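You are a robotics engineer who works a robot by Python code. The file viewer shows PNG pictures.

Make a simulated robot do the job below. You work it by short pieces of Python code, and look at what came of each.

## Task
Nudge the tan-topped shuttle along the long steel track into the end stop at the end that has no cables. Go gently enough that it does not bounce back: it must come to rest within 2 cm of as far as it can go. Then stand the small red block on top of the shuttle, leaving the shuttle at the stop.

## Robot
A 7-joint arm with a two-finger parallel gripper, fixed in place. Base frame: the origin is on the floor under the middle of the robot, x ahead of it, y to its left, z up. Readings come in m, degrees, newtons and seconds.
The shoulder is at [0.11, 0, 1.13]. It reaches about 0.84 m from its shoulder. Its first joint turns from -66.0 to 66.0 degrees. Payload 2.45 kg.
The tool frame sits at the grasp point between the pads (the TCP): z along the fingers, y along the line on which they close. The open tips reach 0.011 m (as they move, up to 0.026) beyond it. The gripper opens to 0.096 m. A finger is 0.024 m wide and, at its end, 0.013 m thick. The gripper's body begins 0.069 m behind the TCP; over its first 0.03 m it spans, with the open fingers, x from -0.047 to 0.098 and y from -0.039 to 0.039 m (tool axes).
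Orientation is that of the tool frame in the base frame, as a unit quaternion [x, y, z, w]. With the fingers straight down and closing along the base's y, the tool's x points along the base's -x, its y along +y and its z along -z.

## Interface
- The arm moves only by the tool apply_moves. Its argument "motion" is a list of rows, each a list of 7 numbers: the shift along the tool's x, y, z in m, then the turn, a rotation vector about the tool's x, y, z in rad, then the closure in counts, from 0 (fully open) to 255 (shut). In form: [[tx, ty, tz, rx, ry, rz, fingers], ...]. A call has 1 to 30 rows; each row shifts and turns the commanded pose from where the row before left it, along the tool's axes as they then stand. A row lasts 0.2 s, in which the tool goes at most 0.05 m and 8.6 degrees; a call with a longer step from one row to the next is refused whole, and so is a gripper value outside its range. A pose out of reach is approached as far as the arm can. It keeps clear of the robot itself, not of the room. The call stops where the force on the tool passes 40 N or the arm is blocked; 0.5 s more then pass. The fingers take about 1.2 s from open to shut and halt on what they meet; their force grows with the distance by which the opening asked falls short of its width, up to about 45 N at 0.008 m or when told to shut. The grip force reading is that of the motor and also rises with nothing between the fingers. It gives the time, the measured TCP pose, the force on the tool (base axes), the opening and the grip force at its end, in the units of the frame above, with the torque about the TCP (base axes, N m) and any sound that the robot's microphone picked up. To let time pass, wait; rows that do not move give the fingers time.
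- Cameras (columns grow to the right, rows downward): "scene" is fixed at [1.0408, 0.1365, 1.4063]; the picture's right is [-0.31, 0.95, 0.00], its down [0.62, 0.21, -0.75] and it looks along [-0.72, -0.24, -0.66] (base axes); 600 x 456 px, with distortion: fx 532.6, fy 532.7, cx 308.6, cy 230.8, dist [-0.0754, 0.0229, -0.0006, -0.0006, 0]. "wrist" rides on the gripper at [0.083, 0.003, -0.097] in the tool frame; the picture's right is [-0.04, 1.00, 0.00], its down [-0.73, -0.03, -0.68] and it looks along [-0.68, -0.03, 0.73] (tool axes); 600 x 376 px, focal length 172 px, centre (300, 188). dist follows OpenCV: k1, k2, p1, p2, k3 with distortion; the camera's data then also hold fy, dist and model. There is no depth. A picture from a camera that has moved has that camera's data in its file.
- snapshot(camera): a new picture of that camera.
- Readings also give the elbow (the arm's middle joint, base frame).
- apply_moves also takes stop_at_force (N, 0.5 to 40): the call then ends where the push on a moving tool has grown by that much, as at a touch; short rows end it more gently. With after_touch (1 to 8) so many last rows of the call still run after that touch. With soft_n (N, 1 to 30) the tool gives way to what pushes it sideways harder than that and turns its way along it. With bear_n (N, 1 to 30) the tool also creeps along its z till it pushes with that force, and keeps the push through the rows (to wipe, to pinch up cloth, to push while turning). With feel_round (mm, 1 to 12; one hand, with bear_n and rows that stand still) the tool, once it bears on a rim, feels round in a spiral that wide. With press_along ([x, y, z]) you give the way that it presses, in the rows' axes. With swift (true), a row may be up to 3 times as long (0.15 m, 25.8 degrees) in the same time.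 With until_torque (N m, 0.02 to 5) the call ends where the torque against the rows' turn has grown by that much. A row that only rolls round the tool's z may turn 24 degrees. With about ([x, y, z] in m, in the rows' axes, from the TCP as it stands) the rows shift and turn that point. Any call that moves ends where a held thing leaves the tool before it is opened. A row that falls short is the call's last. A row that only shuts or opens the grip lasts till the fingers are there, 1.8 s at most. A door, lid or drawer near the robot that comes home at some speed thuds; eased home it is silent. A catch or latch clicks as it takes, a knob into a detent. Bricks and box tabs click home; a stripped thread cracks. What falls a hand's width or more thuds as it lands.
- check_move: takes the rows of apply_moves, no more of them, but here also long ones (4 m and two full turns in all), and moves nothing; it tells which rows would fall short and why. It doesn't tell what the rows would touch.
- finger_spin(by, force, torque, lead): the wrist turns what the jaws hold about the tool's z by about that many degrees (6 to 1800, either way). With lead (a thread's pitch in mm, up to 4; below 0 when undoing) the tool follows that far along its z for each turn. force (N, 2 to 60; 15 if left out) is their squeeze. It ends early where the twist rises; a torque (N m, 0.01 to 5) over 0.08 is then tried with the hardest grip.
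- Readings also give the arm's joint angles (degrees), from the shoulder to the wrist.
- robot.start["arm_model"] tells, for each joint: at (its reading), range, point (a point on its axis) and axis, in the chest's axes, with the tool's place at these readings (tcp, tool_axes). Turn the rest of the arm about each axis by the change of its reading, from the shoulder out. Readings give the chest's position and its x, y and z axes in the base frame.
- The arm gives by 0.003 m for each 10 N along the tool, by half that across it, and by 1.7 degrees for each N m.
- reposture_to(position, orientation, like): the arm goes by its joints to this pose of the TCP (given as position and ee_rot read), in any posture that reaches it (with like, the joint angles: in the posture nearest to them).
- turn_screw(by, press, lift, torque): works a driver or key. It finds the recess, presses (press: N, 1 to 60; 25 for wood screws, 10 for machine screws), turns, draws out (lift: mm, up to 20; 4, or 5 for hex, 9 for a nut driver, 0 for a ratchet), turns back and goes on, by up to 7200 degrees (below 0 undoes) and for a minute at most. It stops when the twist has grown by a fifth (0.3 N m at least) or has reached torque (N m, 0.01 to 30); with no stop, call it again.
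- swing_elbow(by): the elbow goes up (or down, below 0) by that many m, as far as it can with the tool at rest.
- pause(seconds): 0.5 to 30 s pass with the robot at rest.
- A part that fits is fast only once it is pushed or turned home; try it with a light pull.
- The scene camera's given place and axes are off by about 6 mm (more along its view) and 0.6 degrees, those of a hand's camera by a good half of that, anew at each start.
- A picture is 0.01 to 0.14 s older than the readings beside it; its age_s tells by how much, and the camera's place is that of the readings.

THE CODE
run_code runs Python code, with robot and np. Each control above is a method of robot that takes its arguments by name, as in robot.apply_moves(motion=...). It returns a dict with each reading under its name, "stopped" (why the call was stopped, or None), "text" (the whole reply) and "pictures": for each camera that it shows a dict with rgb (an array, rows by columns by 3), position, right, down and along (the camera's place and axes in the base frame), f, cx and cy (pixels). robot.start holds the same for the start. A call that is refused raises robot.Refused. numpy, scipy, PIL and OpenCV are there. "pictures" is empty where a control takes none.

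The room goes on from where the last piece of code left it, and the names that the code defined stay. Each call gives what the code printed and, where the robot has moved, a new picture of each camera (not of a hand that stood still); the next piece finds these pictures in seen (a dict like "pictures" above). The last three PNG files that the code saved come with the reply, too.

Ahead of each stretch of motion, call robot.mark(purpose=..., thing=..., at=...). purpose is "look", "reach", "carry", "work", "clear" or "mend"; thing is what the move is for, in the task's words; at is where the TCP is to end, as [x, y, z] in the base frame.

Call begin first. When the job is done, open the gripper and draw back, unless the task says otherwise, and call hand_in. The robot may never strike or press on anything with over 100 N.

Request:
begin()

```text
The code runs in /workdir/runs/start0.
t: 0.0
position: [0.3256, 0.1723, 1.0713]
ee_rot: [0.0, 1.0, 0.001, 0.0]
wrist_force: [-0.3, 0.9, -0.1]
moment: [0.02, 0.04, 0.0]
finger_gap: 0.0961
gripper_force: 0.0
joint angles: [-37.8, -0.2, 0.8, 128.8, 0.0, 51.4, 38.7]
elbow: [0.1317, 0.013, 1.4523]
chest position: [0.1095, 0.0019, 1.1292]
chest axes: [[1.0, 0.0, 0.0], [0.0, 1.0, 0.0], [0.0, 0.0, 1.0]]
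at 0 s; pictures: scene, wrist
```

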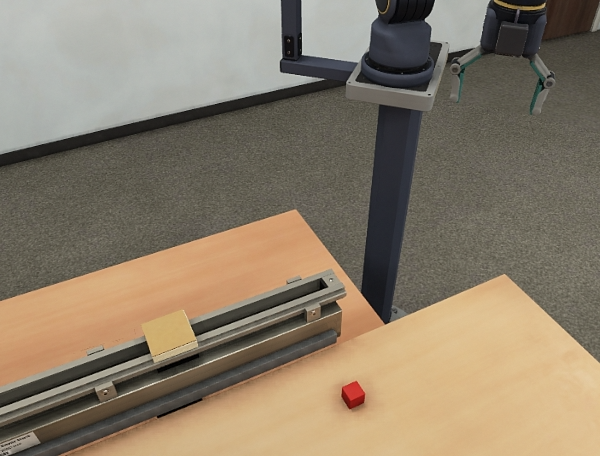

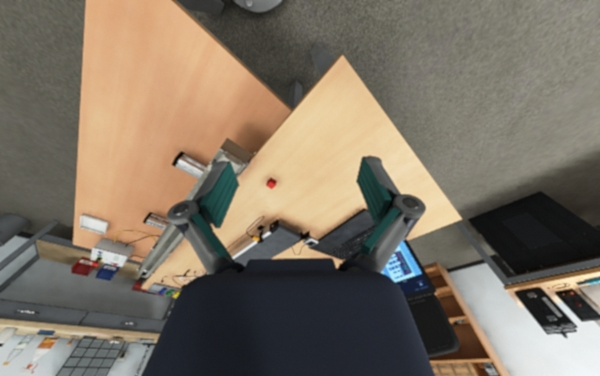

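```python
from PIL import Image
import cv2
print(robot.start.keys())
print(robot.start['arm_model'])
for k,p in robot.start['pictures'].items():
    print(k,{a:b for a,b in p.items() if a!='rgb'})
    im=Image.fromarray(p['rgb']); im.resize((im.width*3,im.height*3),Image.LANCZOS).save(f's0_{k}.png')
```

```text
dict_keys(['stopped', 'text', 't', 'position', 'ee_rot', 'wrist_force', 'moment', 'finger_gap', 'gripper_force', 'joint angles', 'elbow', 'chest position', 'chest axes', 'pictures', 'arm_model'])
{'at': [-37.83, -0.22, 0.83, 128.81, 0.0, 51.42, 38.66], 'range': [[-64.0, 64.0], [-84.0, 118.0], [-147.0, 147.0], [2.0, 147.0], [-164.0, 164.0], [-115.0, 115.0], [-172.0, 172.0]], 'point': [[0.0, 0.0, -0.116], [0.0, 0.0, 0.0], [-0.0003, -0.0002, 0.0967], [0.0207, 0.0166, 0.3225], [0.0924, 0.0739, 0.2848], [0.2159, 0.1727, 0.1586], [0.2159, 0.1727, 0.0936]], 'axis': [[0.0, 0.0, -1.0], [-0.6134, 0.7898, 0.0], [-0.003, -0.0024, 1.0], [-0.6247, 0.7809, -0.0001], [0.6104, 0.4883, -0.6237], [-0.6247, 0.7809, 0.0], [-0.0001, -0.0001, -1.0]], 'slides': [False, False, False, False, False, False, False], 'tcp': [0.2159, 0.1727, -0.058], 'tool_axes': [[-1.0, 0.0, 0.0001], [0.0, 1.0, -0.0001], [-0.0001, -0.0001, -1.0]]}
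scene {'position': array([1.0408, 0.1365, 1.4063]), 'right': array([-0.3121,  0.95  ,  0.    ]), 'down': array([ 0.6244,  0.2052, -0.7537]), 'along': array([-0.716 , -0.2352, -0.6573]), 'f': 532.6, 'cx': 308.6, 'cy': 230.8, 'fy': 532.7, 'dist': array([-0.0754,  0.0229, -0.0006, -0.0006,  0.    ]), 'model': 'radial', 'age_s': 0.128}
wrist {'position': array([0.2404, 0.177 , 1.1684]), 'right': array([ 3.910e-02,  9.992e-01, -5.000e-04]), 'down': array([ 0.7345, -0.0284,  0.678 ]), 'along': array([ 0.6775, -0.0269, -0.735 ]), 'f': 172.1, 'cx': 300.0, 'cy': 188.0, 'age_s': 0.117}
at 0 s; pictures: s0_scene.png, s0_wrist.png
```

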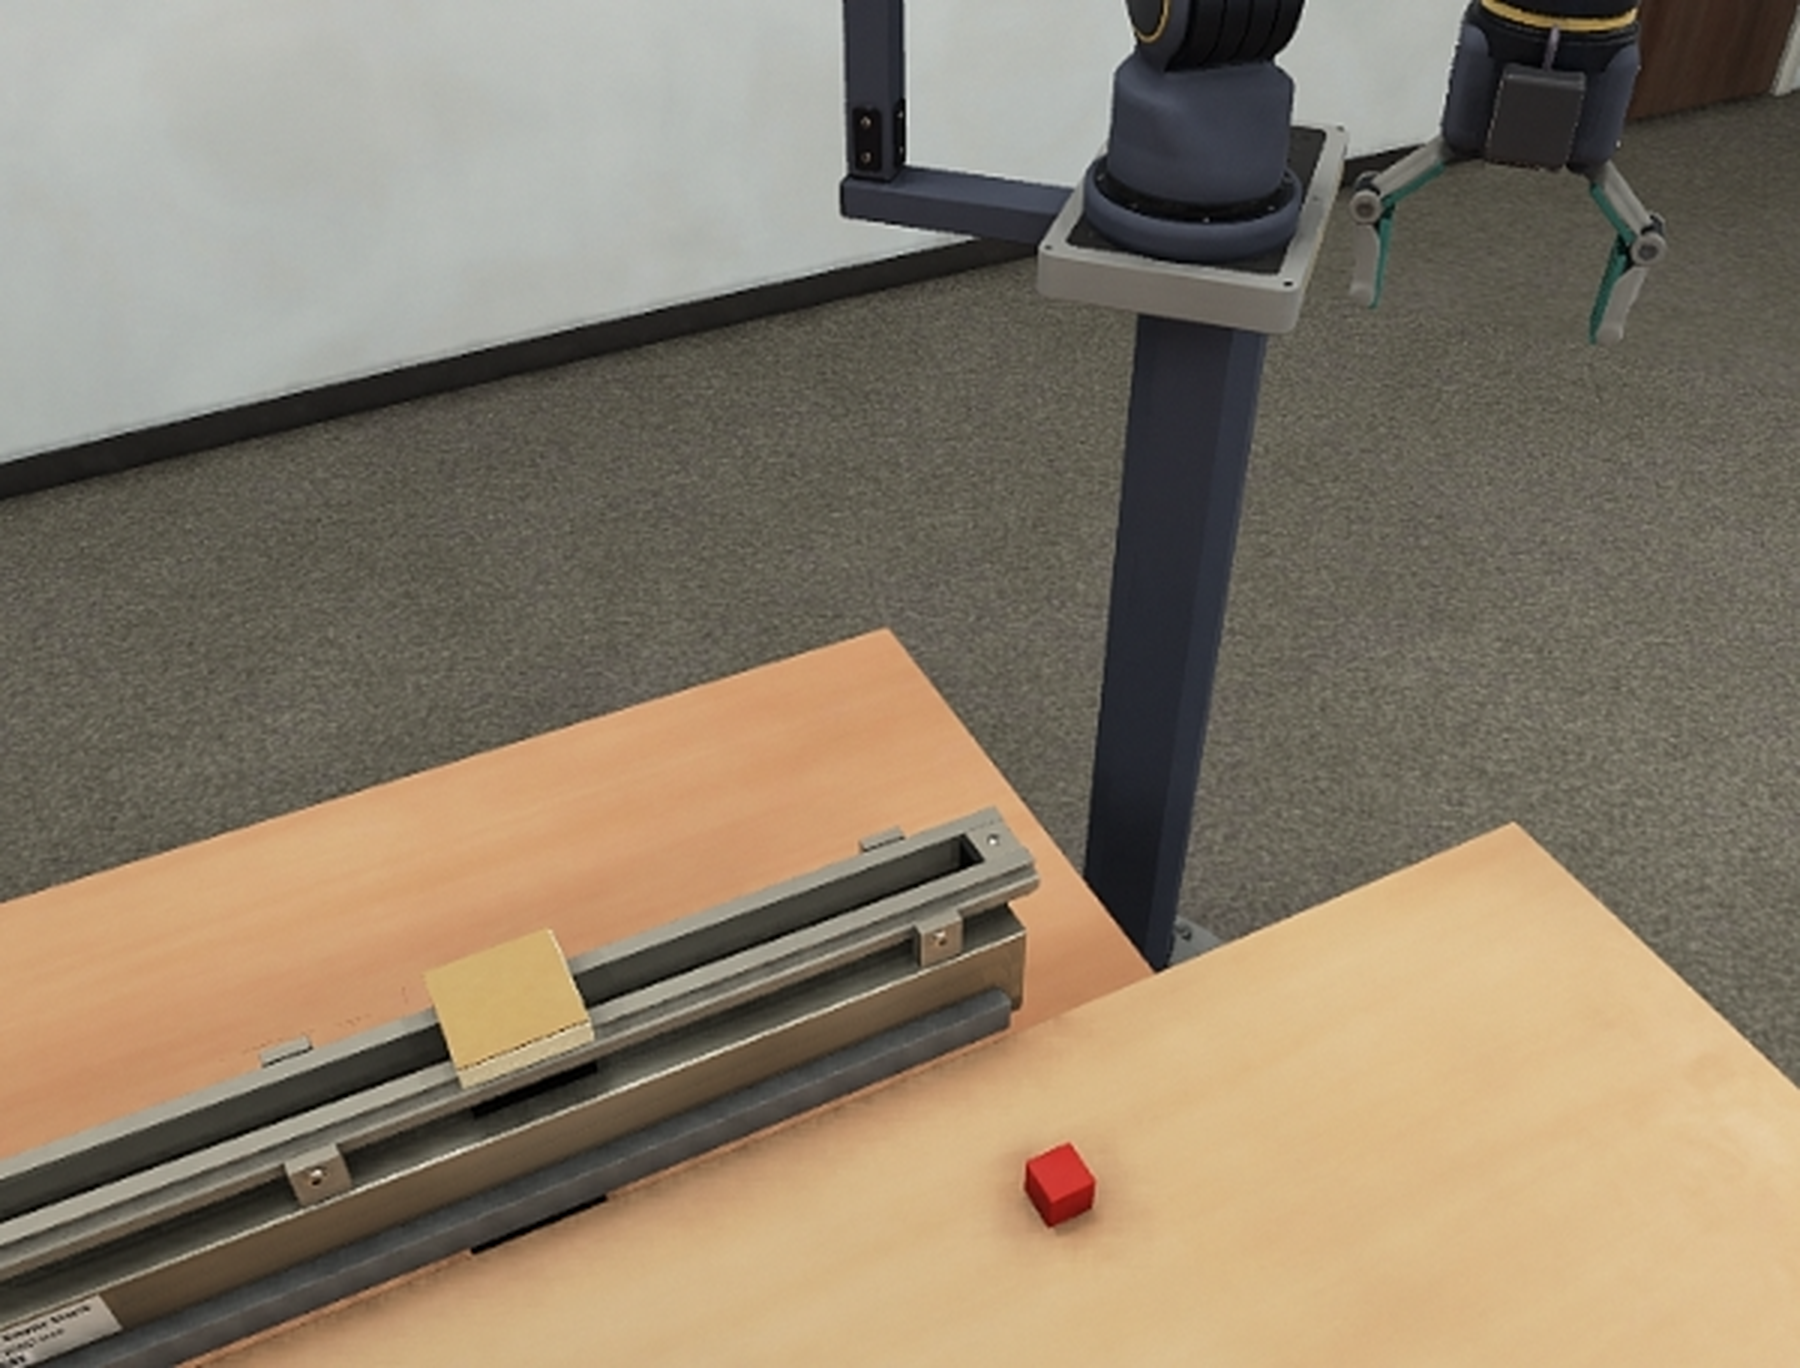

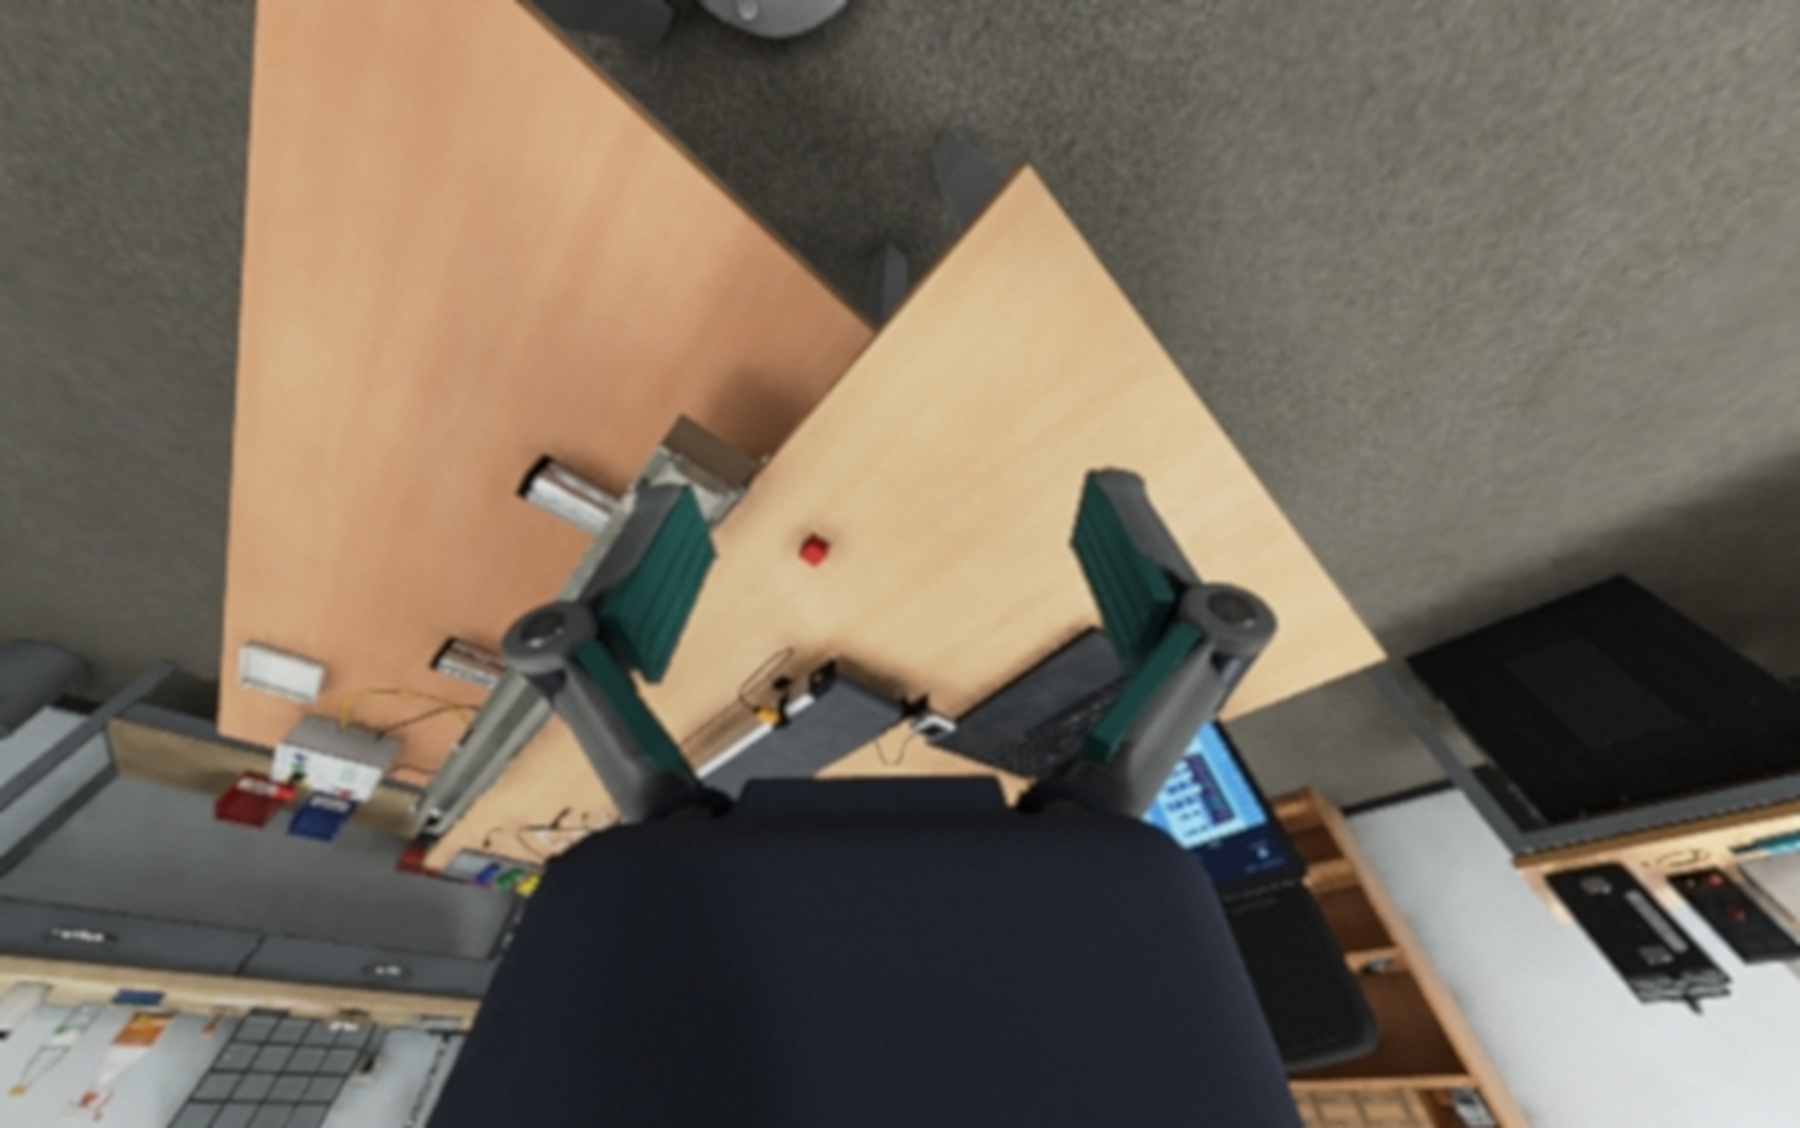

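```python
from scipy.spatial.transform import Rotation as Rot
S0=robot.start['pictures']['scene']; W0=robot.start['pictures']['wrist']
def ray(p,u,v):
    if 'dist' in p:
        K=np.array([[p['f'],0,p['cx']],[0,p.get('fy',p['f']),p['cy']],[0,0,1]])
        x,y=cv2.undistortPoints(np.array([[[u,v]]],float),K,np.array(p['dist']))[0,0]
    else:
        x,y=(u-p['cx'])/p['f'],(v-p['cy'])/p['f']
    d=x*np.array(p['right'])+y*np.array(p['down'])+np.array(p['along'])
    return np.array(p['position']),d/np.linalg.norm(d)
def proj(p,X):
    X=np.array(X,float)-p['position']
    c=np.array([X@p['right'],X@p['down'],X@p['along']])
    if 'dist' in p:
        K=np.array([[p['f'],0,p['cx']],[0,p.get('fy',p['f']),p['cy']],[0,0,1]])
        return cv2.projectPoints(c[None],np.zeros(3),np.zeros(3),K,np.array(p['dist']))[0][0,0]
    return np.array([p['cx']+p['f']*c[0]/c[2],p['cy']+p['f']*c[1]/c[2]])
def tri(*rays):
    A=np.zeros((3,3));b=np.zeros(3)
    for o,d in rays:
        M=np.eye(3)-np.outer(d,d);A+=M;b+=M@o
    X=np.linalg.solve(A,b)
    return X,[np.linalg.norm((np.eye(3)-np.outer(d,d))@(X-o)) for o,d in rays]
def atz(p,u,v,z):
    o,d=ray(p,u,v);return o+d*(z-o[2])/d[2]
def crop(p,x0,y0,x1,y1,s,name,grid=True):
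    im=Image.fromarray(p['rgb'][y0:y1,x0:x1]).resize(((x1-x0)*s,(y1-y0)*s),Image.BICUBIC)
    if grid:
        from PIL import ImageDraw
        d=ImageDraw.Draw(im)
        for x in range((x0//10+1)*10,x1,10):
            X=(x-x0+.5)*s; d.line([(X,0),(X,8)],fill=(255,255,0)); d.text((X+2,8),str(x),fill=(255,255,0))
        for y in range((y0//10+1)*10,y1,10):
            Y=(y-y0+.5)*s; d.line([(0,Y),(8,Y)],fill=(255,255,0)); d.text((10,Y-4),str(y),fill=(255,255,0))
    im.save(name)
np.set_printoptions(precision=4,suppress=True)
crop(S0,130,255,360,415,7,'a.png')
crop(W0,150,100,310,230,8,'b.png')
crop(W0,70,190,230,300,8,'c.png')
print('table corner',tri(ray(S0,504.5,274),ray(W0,343,54)))
print('table notch',tri(ray(S0,386,324),ray(W0,292,110.5)))
print('block',tri(ray(S0,353,393),ray(W0,271,183)))
```

```text
table corner (array([0.2825, 0.267 , 0.7078]), [np.float64(0.0006698173773160353), np.float64(0.0006698173773160152)])
table notch (array([0.4148, 0.1125, 0.6463]), [np.float64(0.034071836028267084), np.float64(0.034071836028267063)])
block (array([0.6199, 0.0647, 0.7274]), [np.float64(0.0012842624685742384), np.float64(0.001284262468574198)])
at 0 s; pictures: a.png, b.png, c.png
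```

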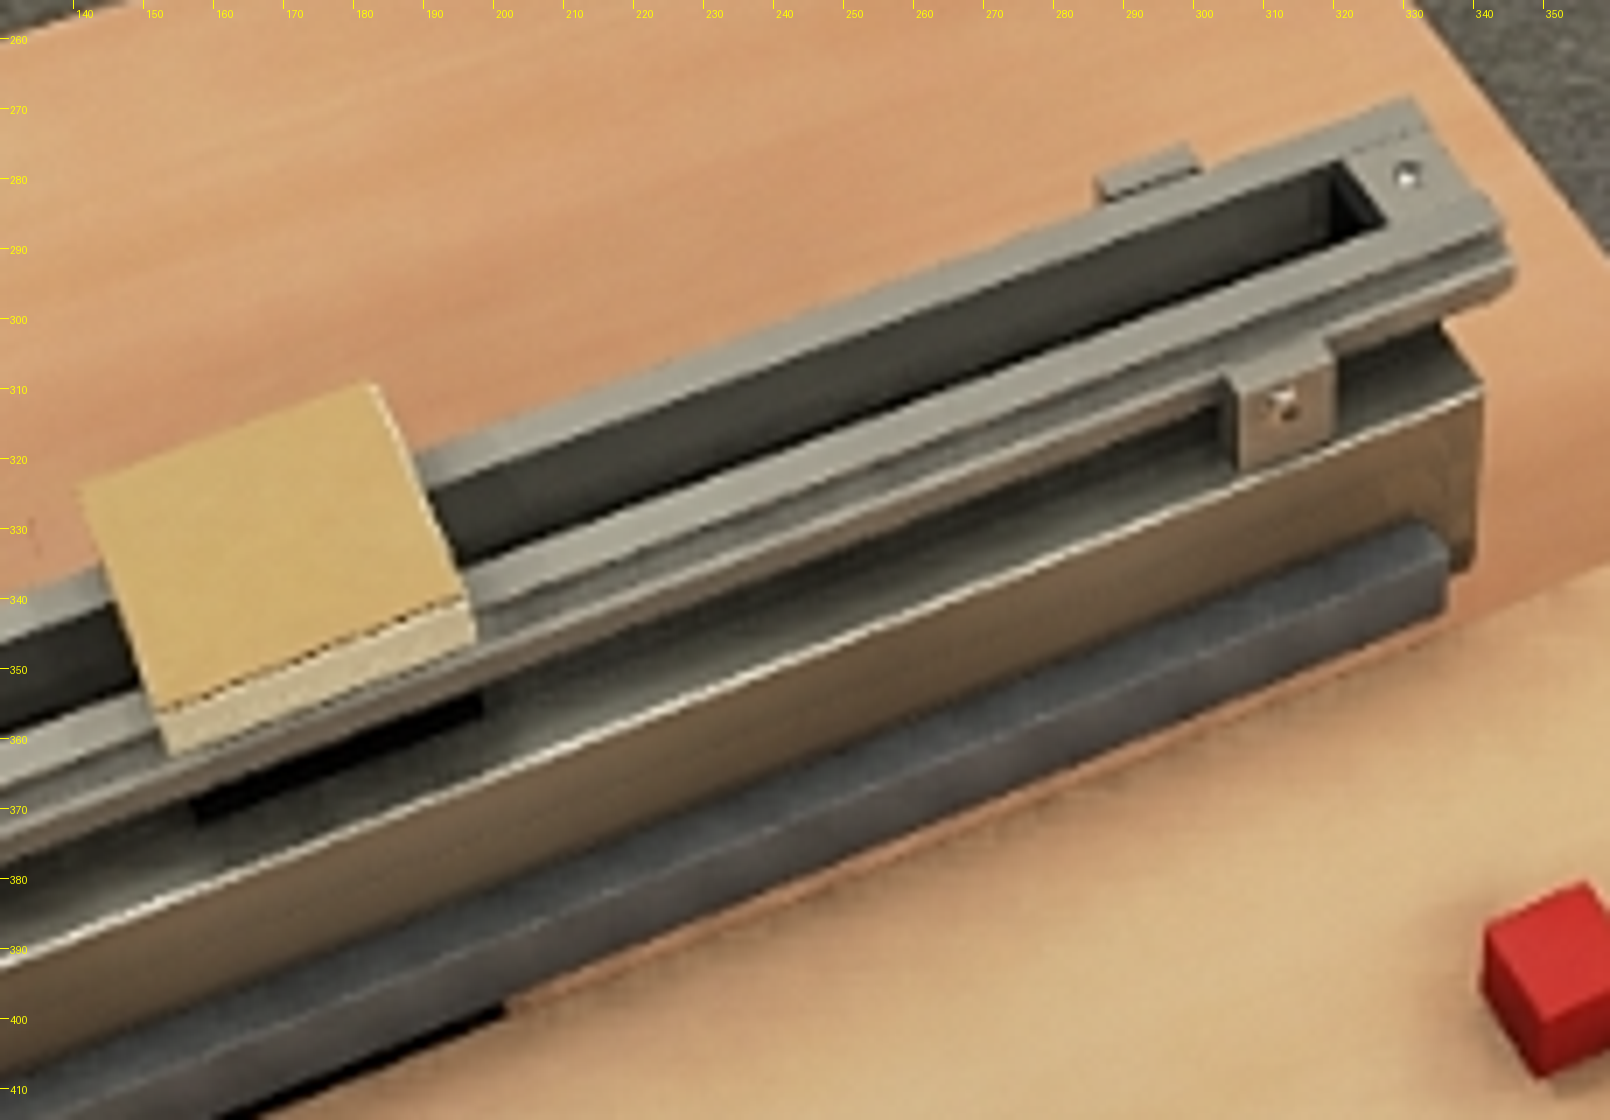

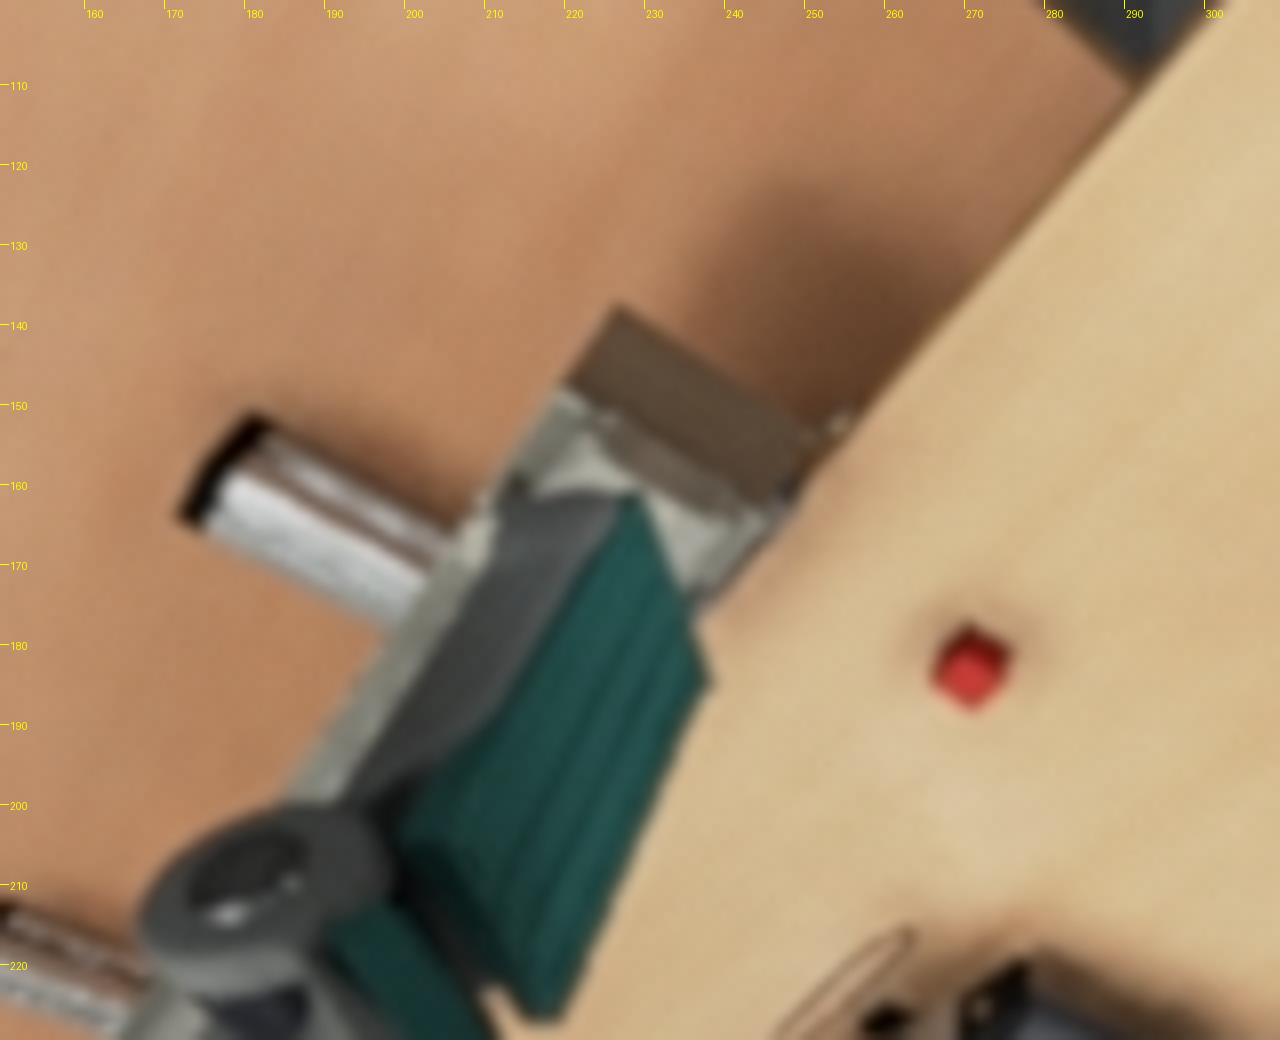

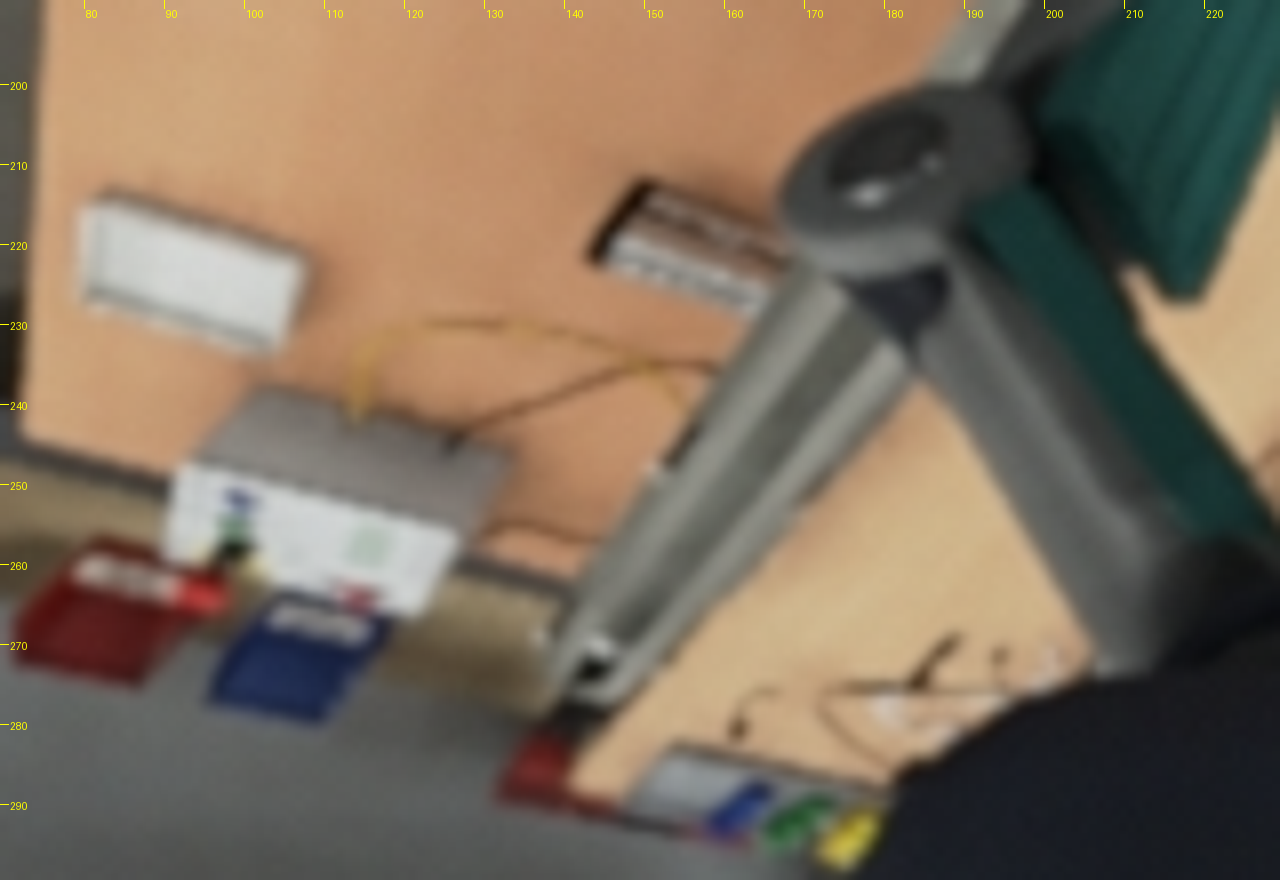

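```python
print('rail end far',tri(ray(S0,331,268),ray(W0,224,154.5)))
print('rail end near',tri(ray(S0,343.5,285.5),ray(W0,240,165)))
print('box top corner',tri(ray(S0,341.5,309.5),ray(W0,246,163)))
for z in [0.74,0.76,0.78,0.8,0.82]:
    print(z)
    c=[atz(S0,*q,z) for q in [(141,324),(182,309),(195.5,340),(152,356.5)]]
    print(np.array(c), [np.linalg.norm(c[i]-c[(i+1)%4]).round(4) for i in range(4)])
    a=atz(S0,321,277.5,z);b=atz(S0,327.5,286,z);print(' slot end',a,b, proj(W0,a),proj(W0,b))
    e=atz(S0,331,268,z);print(' end',e,proj(W0,e))
    q=atz(S0,130,343,z); d=(e-q); print(' dir',np.degrees(np.arctan2(d[1],d[0])))
crop(S0,330,370,380,420,16,'a.png')
```

```text
rail end far (array([ 0.4583, -0.0175,  0.8032]), [np.float64(0.000362005397118544), np.float64(0.00036200539711849893)])
rail end near (array([0.4901, 0.0126, 0.8041]), [np.float64(0.0004512544508658755), np.float64(0.000451254450865874)])
box top corner (array([0.5081, 0.0157, 0.7691]), [np.float64(0.00016093343188097072), np.float64(0.00016093343188097804)])
0.74
[[ 0.6138 -0.2855  0.74  ]
 [ 0.5647 -0.238   0.74  ]
 [ 0.6142 -0.188   0.74  ]
 [ 0.6632 -0.2364  0.74  ]] [np.float64(0.0683), np.float64(0.0703), np.float64(0.0689), np.float64(0.0697)]
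 slot end [ 0.4251 -0.0432  0.74  ] [ 0.4408 -0.0267  0.74  ] [217.9728 130.6728] [226.2365 136.1264]
 end [ 0.3975 -0.0333  0.74  ] [217.8773 119.8268]
 dir 135.6914748837906
0.76
[[ 0.6266 -0.2728  0.76  ]
 [ 0.579  -0.2267  0.76  ]
 [ 0.627  -0.1782  0.76  ]
 [ 0.6746 -0.2252  0.76  ]] [np.float64(0.0663), np.float64(0.0682), np.float64(0.0668), np.float64(0.0676)]
 slot end [ 0.4436 -0.0378  0.76  ] [ 0.4588 -0.0218  0.76  ] [219.9099 140.8401] [227.9298 145.939 ]
 end [ 0.4168 -0.0282  0.76  ] [219.9008 130.7167]
 dir 135.69147488379056
0.78
[[ 0.6395 -0.2602  0.78  ]
 [ 0.5933 -0.2155  0.78  ]
 [ 0.6398 -0.1685  0.78  ]
 [ 0.6859 -0.214   0.78  ]] [np.float64(0.0642), np.float64(0.0661), np.float64(0.0647), np.float64(0.0655)]
 slot end [ 0.4621 -0.0324  0.78  ] [ 0.4768 -0.0169  0.78  ] [221.8674 151.1144] [229.6429 155.8661]
 end [ 0.4361 -0.0231  0.78  ] [221.9411 141.6968]
 dir 135.69147488379056
0.8
[[ 0.6523 -0.2475  0.8   ]
 [ 0.6076 -0.2042  0.8   ]
 [ 0.6526 -0.1588  0.8   ]
 [ 0.6972 -0.2028  0.8   ]] [np.float64(0.0622), np.float64(0.064), np.float64(0.0627), np.float64(0.0634)]
 slot end [ 0.4805 -0.027   0.8   ] [ 0.4948 -0.012   0.8   ] [223.8457 161.4975] [231.3761 165.9097]
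 end [ 0.4554 -0.018   0.8   ] [223.9984 152.7682]
 dir 135.6914748837906
0.82
[[ 0.6651 -0.2348  0.82  ]
 [ 0.6219 -0.193   0.82  ]
 [ 0.6654 -0.149   0.82  ]
 [ 0.7086 -0.1916  0.82  ]] [np.float64(0.0601), np.float64(0.0619), np.float64(0.0606), np.float64(0.0613)]
 slot end [ 0.499  -0.0216  0.82  ] [ 0.5128 -0.0071  0.82  ] [225.845  171.9912] [233.1298 176.0719]
 end [ 0.4747 -0.0129  0.82  ] [226.0729 163.9322]
 dir 135.6914748837906
at 0 s; pictures: a.png
```

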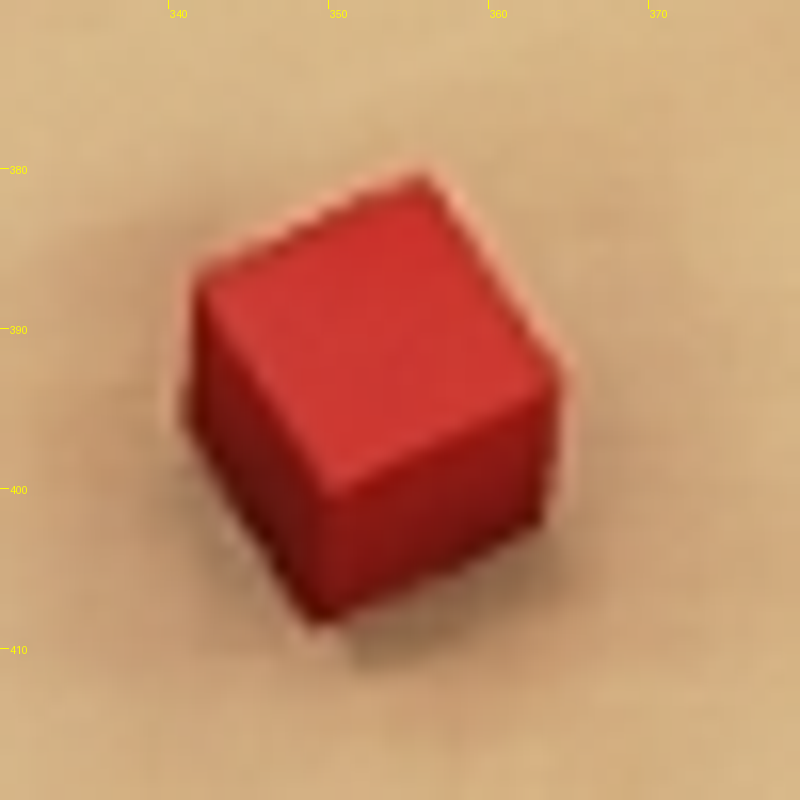

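```python
from scipy.spatial.transform import Slerp
def Rdown(yaw):
    a=np.radians(yaw); x=np.array([np.cos(a),np.sin(a),0]); z=np.array([0,0,-1.]); return Rot.from_matrix(np.c_[x,np.cross(z,x),z])
last=robot.start
def cur(): return np.array(last['position']),Rot.from_quat(last['ee_rot'])
def rows_from(P,Rs,G):
    rows=[]
    for i in range(len(P)-1):
        t=Rs[i].inv().apply(P[i+1]-P[i]); r=(Rs[i].inv()*Rs[i+1]).as_rotvec()
        rows.append([*map(float,t),*map(float,r),int(round(G[i]))])
    return rows
def plan(pts,R1,g0,g1=None,step=0.04,n=None,ease=True,gspan=(0,1),rspan=(0,1),smooth=0.0):
    p0,R0=cur(); pts=np.array([p0]+[np.array(q,float) for q in pts])
    if smooth>0 and len(pts)>2:
        out=[pts[0]]
        for i in range(1,len(pts)-1):
            a,b,c=pts[i-1],pts[i],pts[i+1]
            r1=min(smooth,0.5*np.linalg.norm(a-b)); r2=min(smooth,0.5*np.linalg.norm(c-b))
            A=b+(a-b)/np.linalg.norm(a-b)*r1; C=b+(c-b)/np.linalg.norm(c-b)*r2
            for t in np.linspace(0,1,12): out.append((1-t)**2*A+2*t*(1-t)*b+t*t*C)
        out.append(pts[-1]); pts=np.array(out)
    s=np.r_[0,np.cumsum(np.linalg.norm(np.diff(pts,axis=0),axis=1)+1e-12)]
    ang=(R0.inv()*R1).magnitude()
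    k=1.35 if ease else 1
    if n is None: n=int(max(2,np.ceil(k*s[-1]/step),np.ceil(k*ang/0.13/(rspan[1]-rspan[0]))))
    t=np.linspace(0,1,n+1)
    if ease: t=0.35*t+0.65*(3*t*t-2*t**3)
    P=np.c_[[np.interp(t*s[-1],s,pts[:,j]) for j in range(3)]].T
    sl=Slerp([0,1],Rot.concatenate([R0,R1])); Rs=sl(np.clip((t-rspan[0])/(rspan[1]-rspan[0]),0,1))
    if g1 is None: g1=g0
    G=g0+(g1-g0)*np.clip((np.arange(1,n+1)/n-gspan[0])/(gspan[1]-gspan[0]),0,1)
    return rows_from(P,Rs,G)
def go(rows,**k):
    global last
    last=robot.apply_moves(motion=rows,**k); print(last['text']); return last
tgt=[0.52,-0.045,0.975]
rows=plan([tgt],Rdown(135.7),0)
print(len(rows)); print(robot.check_move(motion=rows)['text'])
robot.mark(purpose='reach',thing='tan-topped shuttle',at=tgt)
r=go(rows)
W1=r['pictures']['wrist'];S1=r['pictures']['scene']
crop(W1,200,0,400,260,5,'a.png')
```

```text
11
every row is in reach
t: 2.6
position: [0.5193, -0.0455, 0.9762]
ee_rot: [0.375, 0.927, 0.001, 0.0]
wrist_force: [-0.8, 0.5, -0.1]
moment: [-0.02, 0.0, -0.02]
finger_gap: 0.0961
gripper_force: 0.0
joint angles: [-6.4, 32.1, -16.4, 106.2, 12.6, 43.6, 27.3]
elbow: [0.3019, 0.0131, 1.3904]
joints allow a turn about the tool's z of: [180.0, -260.0]
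chest position: [0.1095, 0.0019, 1.1292]
chest axes: [[1.0, 0.0, 0.0], [0.0, 1.0, 0.0], [0.0, 0.0, 1.0]]
Traceback (most recent call last):
  File "code4", line 42, in <module>
    W1=r['pictures']['wrist'];S1=r['pictures']['scene']
       ~~~~~~~~~~~~~^^^^^^^^^
KeyError: 'wrist'
at 3 s; pictures: scene, wrist
```

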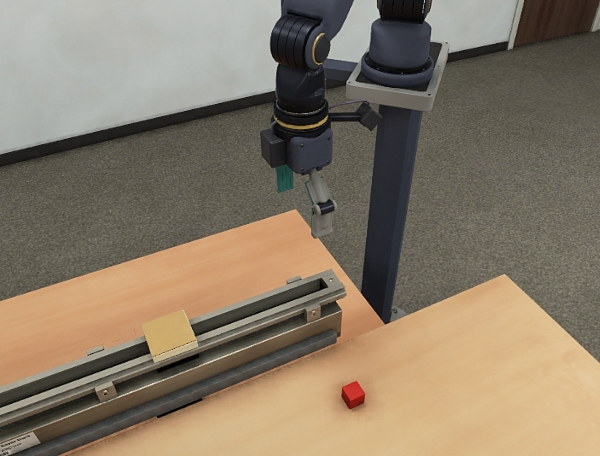

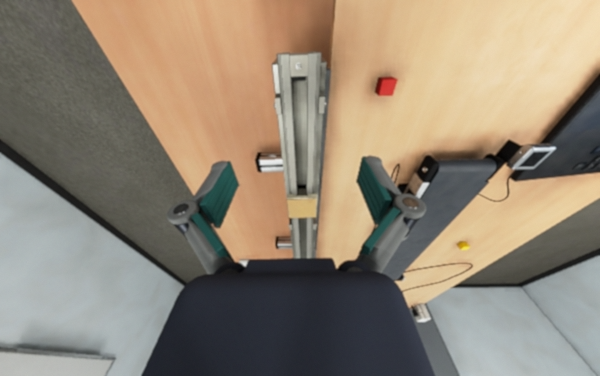

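```python
W1=seen['wrist'];S1=seen['scene']
print({a:b for a,b in W1.items() if a!='rgb'})
crop(W1,260,40,410,130,10,'a.png')
crop(W1,260,160,350,260,12,'b.png')
```

```text
{'position': array([0.4599, 0.017 , 1.0711]), 'right': array([ 0.7243,  0.6895, -0.0004]), 'down': array([ 0.5081, -0.5332,  0.6765]), 'along': array([ 0.4663, -0.4902, -0.7365]), 'f': 172.1, 'cx': 300.0, 'cy': 188.0, 'age_s': 0.128}
at 3 s; pictures: a.png, b.png
```

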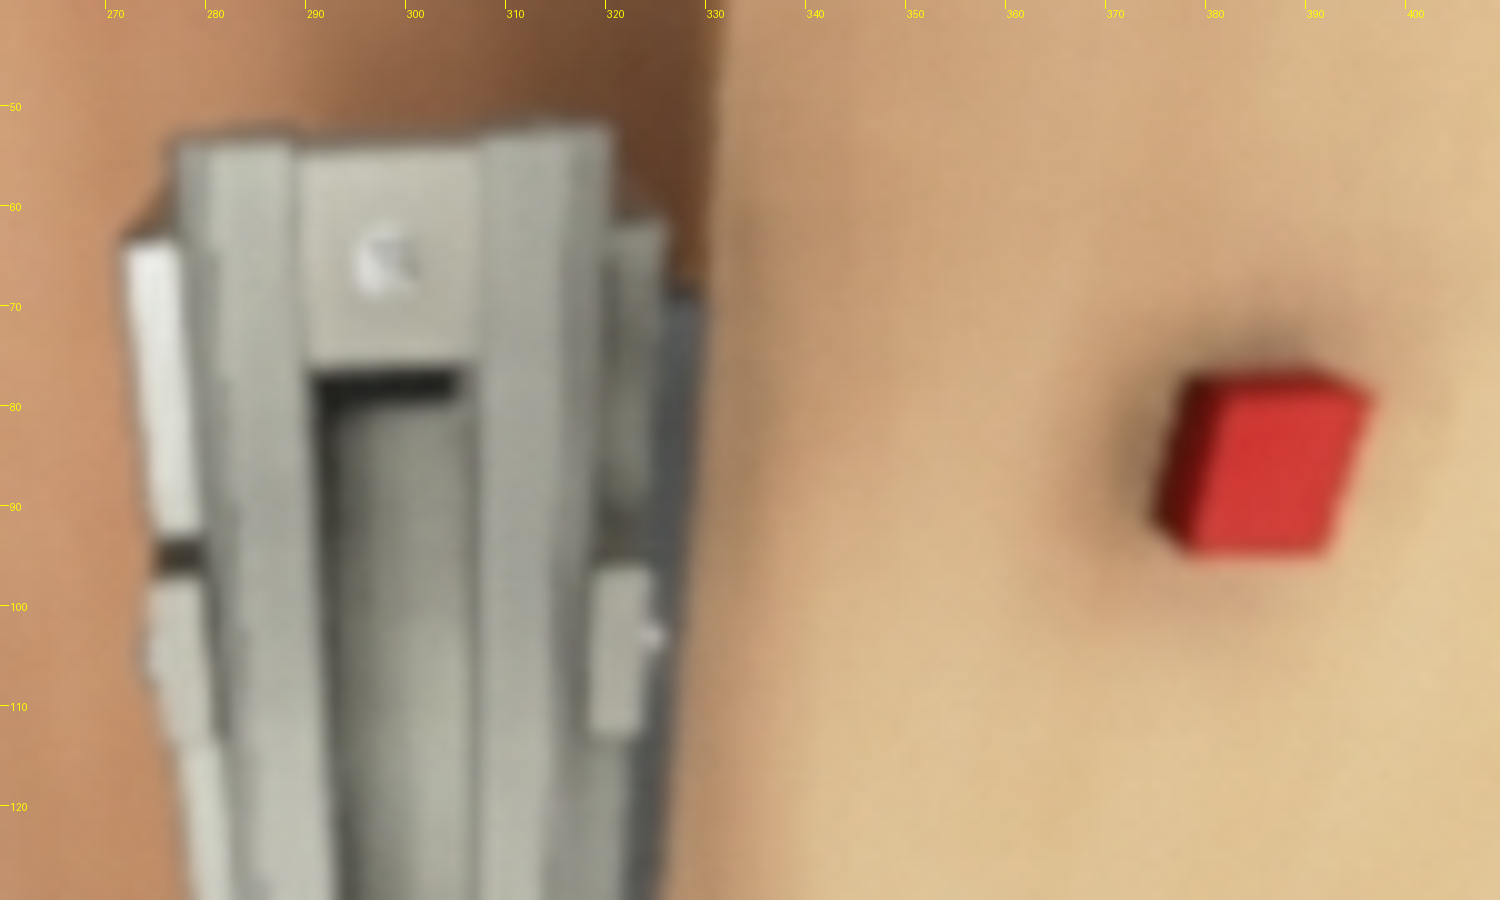

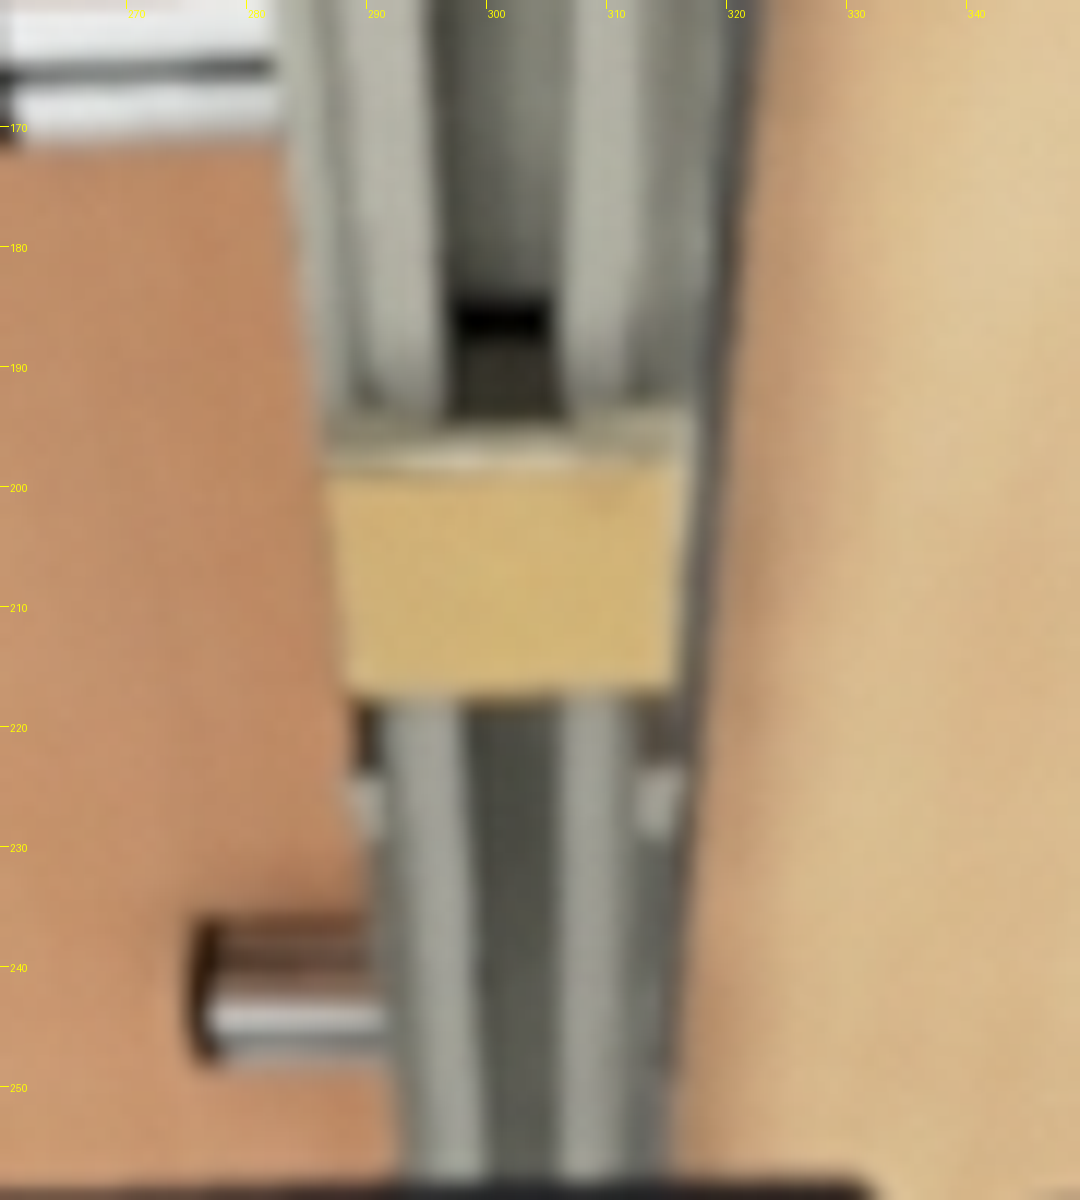

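```python
pairs={'sh_frontL':((182.3,309),(286.5,198.7)),'sh_frontR':((196,340),(316,198)),'sh_rearR':((152,356.5),(315.5,217)),'sh_rearL':((141,324),(288.3,217.7)),
'slotL':((321,277.3),(290.2,76.2)),'slotR':((327.7,286),(307.3,75.7)),'screw':((330.7,279.5),(298,65.5)),
'b1':((356,380.3),(382.3,79.3)),'b2':((364.7,393),(397,79)),'b3':((350,400.5),(392,95)),'b4':((341.7,387),(378.3,95.3)),'b4low':((340.8,396),(374.5,91.5))}
for k,(a,b) in pairs.items():
    X,e=tri(ray(S0,*a),ray(W1,*b)); print(k,X,np.round(e[0],4))
print(tri(ray(W0,271,184.3),ray(W1,387.4,87.2)))
```

```text
sh_frontL [ 0.6205 -0.1934  0.8182] 0.0001
sh_frontR [ 0.6642 -0.149   0.8183] 0.0002
sh_rearR [ 0.7086 -0.1916  0.8202] 0.0001
sh_rearL [ 0.6642 -0.2364  0.8198] 0.0012
slotL [ 0.4818 -0.0258  0.8017] 0.0008
slotR [ 0.4977 -0.0098  0.8033] 0.0011
screw [ 0.4813 -0.0101  0.8015] 0.0008
b1 [0.6024 0.0667 0.7345] 0.0013
b2 [0.6195 0.0839 0.7352] 0.0012
b3 [0.6371 0.0668 0.7341] 0.0011
b4 [0.6198 0.0497 0.7345] 0.0011
b4low [0.62   0.05   0.7108] 0.0016
(array([0.6155, 0.0665, 0.7406]), [np.float64(0.0011158188029480052), np.float64(0.001115818802948029)])
at 3 s; pictures: none, as the robot has not moved
```

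```python
u=np.array([np.cos(np.radians(135)),np.sin(np.radians(135)),0]); vv=np.array([-u[1],u[0],0])
rear=np.array([0.6864,-0.214,0])
tgt=rear-0.032*u+[0,0,0.872]
rows=plan([rear-0.02*u+[0,0,0.92],tgt],Rdown(135),0,255,step=0.035,gspan=(0,0.6),smooth=0.05)
print(len(rows)); print(robot.check_move(motion=rows)['text'])
robot.mark(purpose='reach',thing='tan-topped shuttle',at=list(map(float,tgt)))
r=go(rows)
```

```text
12
would fall short: row 10, 11 (row 10: the arm is stretched; short by 0.02 m and 0.0 degrees; no clear posture reaches the last pose from here; it does with the tool turned by [0.0, -30.0, 0.0] degrees about the base axes)
t: 5.2
position: [0.6919, -0.221, 0.9159]
ee_rot: [0.384, 0.924, -0.003, 0.0]
wrist_force: [0.8, 0.7, -0.4]
moment: [-0.01, -0.02, -0.07]
finger_gap: 0.0
gripper_force: 35.0
joint angles: [19.5, 85.2, -13.9, 10.1, 13.5, 85.1, 23.2]
elbow: [0.4154, -0.1144, 1.1273]
out of reach, approached as far as the arm can: row 10 (row 10: the arm is stretched; short by 0.018 m and 0.0 degrees)
joints allow a turn about the tool's z of: [150.0, -190.0]
chest position: [0.1095, 0.0019, 1.1292]
chest axes: [[1.0, 0.0, 0.0], [0.0, 1.0, 0.0], [0.0, 0.0, 1.0]]
at 5 s; pictures: scene, wrist
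```

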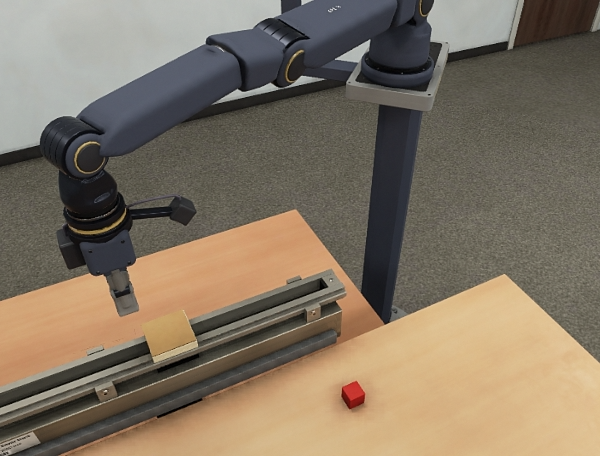

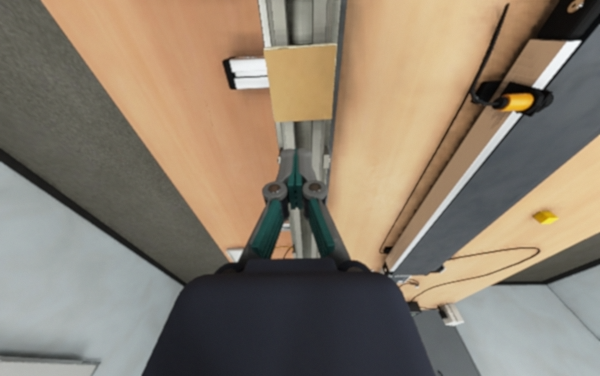

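```python
W2=seen['wrist'];S2=seen['scene']
crop(W2,240,25,360,215,7,'a.png')
crop(S2,90,255,210,375,10,'b.png')
p,R=cur(); print(p,R.as_matrix())
for zt in [0.011,0.018,0.026]:
    print(zt,[proj(S2,p+R.apply([x,y,zt])).round(1) for x in(-.012,.012) for y in (-.013,.013)], proj(W2,p+R.apply([.012,0,zt])))
```

```text
[ 0.6919 -0.221   0.9159] [[-0.7055  0.7088 -0.0023]
 [ 0.7088  0.7054 -0.0055]
 [-0.0023 -0.0055 -1.    ]]
0.011 [array([113.5, 295.8]), array([117.7, 310. ]), array([132.2, 289.7]), array([136.9, 303.6])] [299.0939 164.9574]
0.018 [array([114.8, 299.5]), array([119.1, 313.7]), array([133.4, 293.4]), array([138.1, 307.2])] [299.1307 159.6636]
0.026 [array([116.3, 303.6]), array([120.6, 317.8]), array([134.7, 297.5]), array([139.4, 311.4])] [299.1693 154.0971]
at 5 s; pictures: a.png, b.png
```

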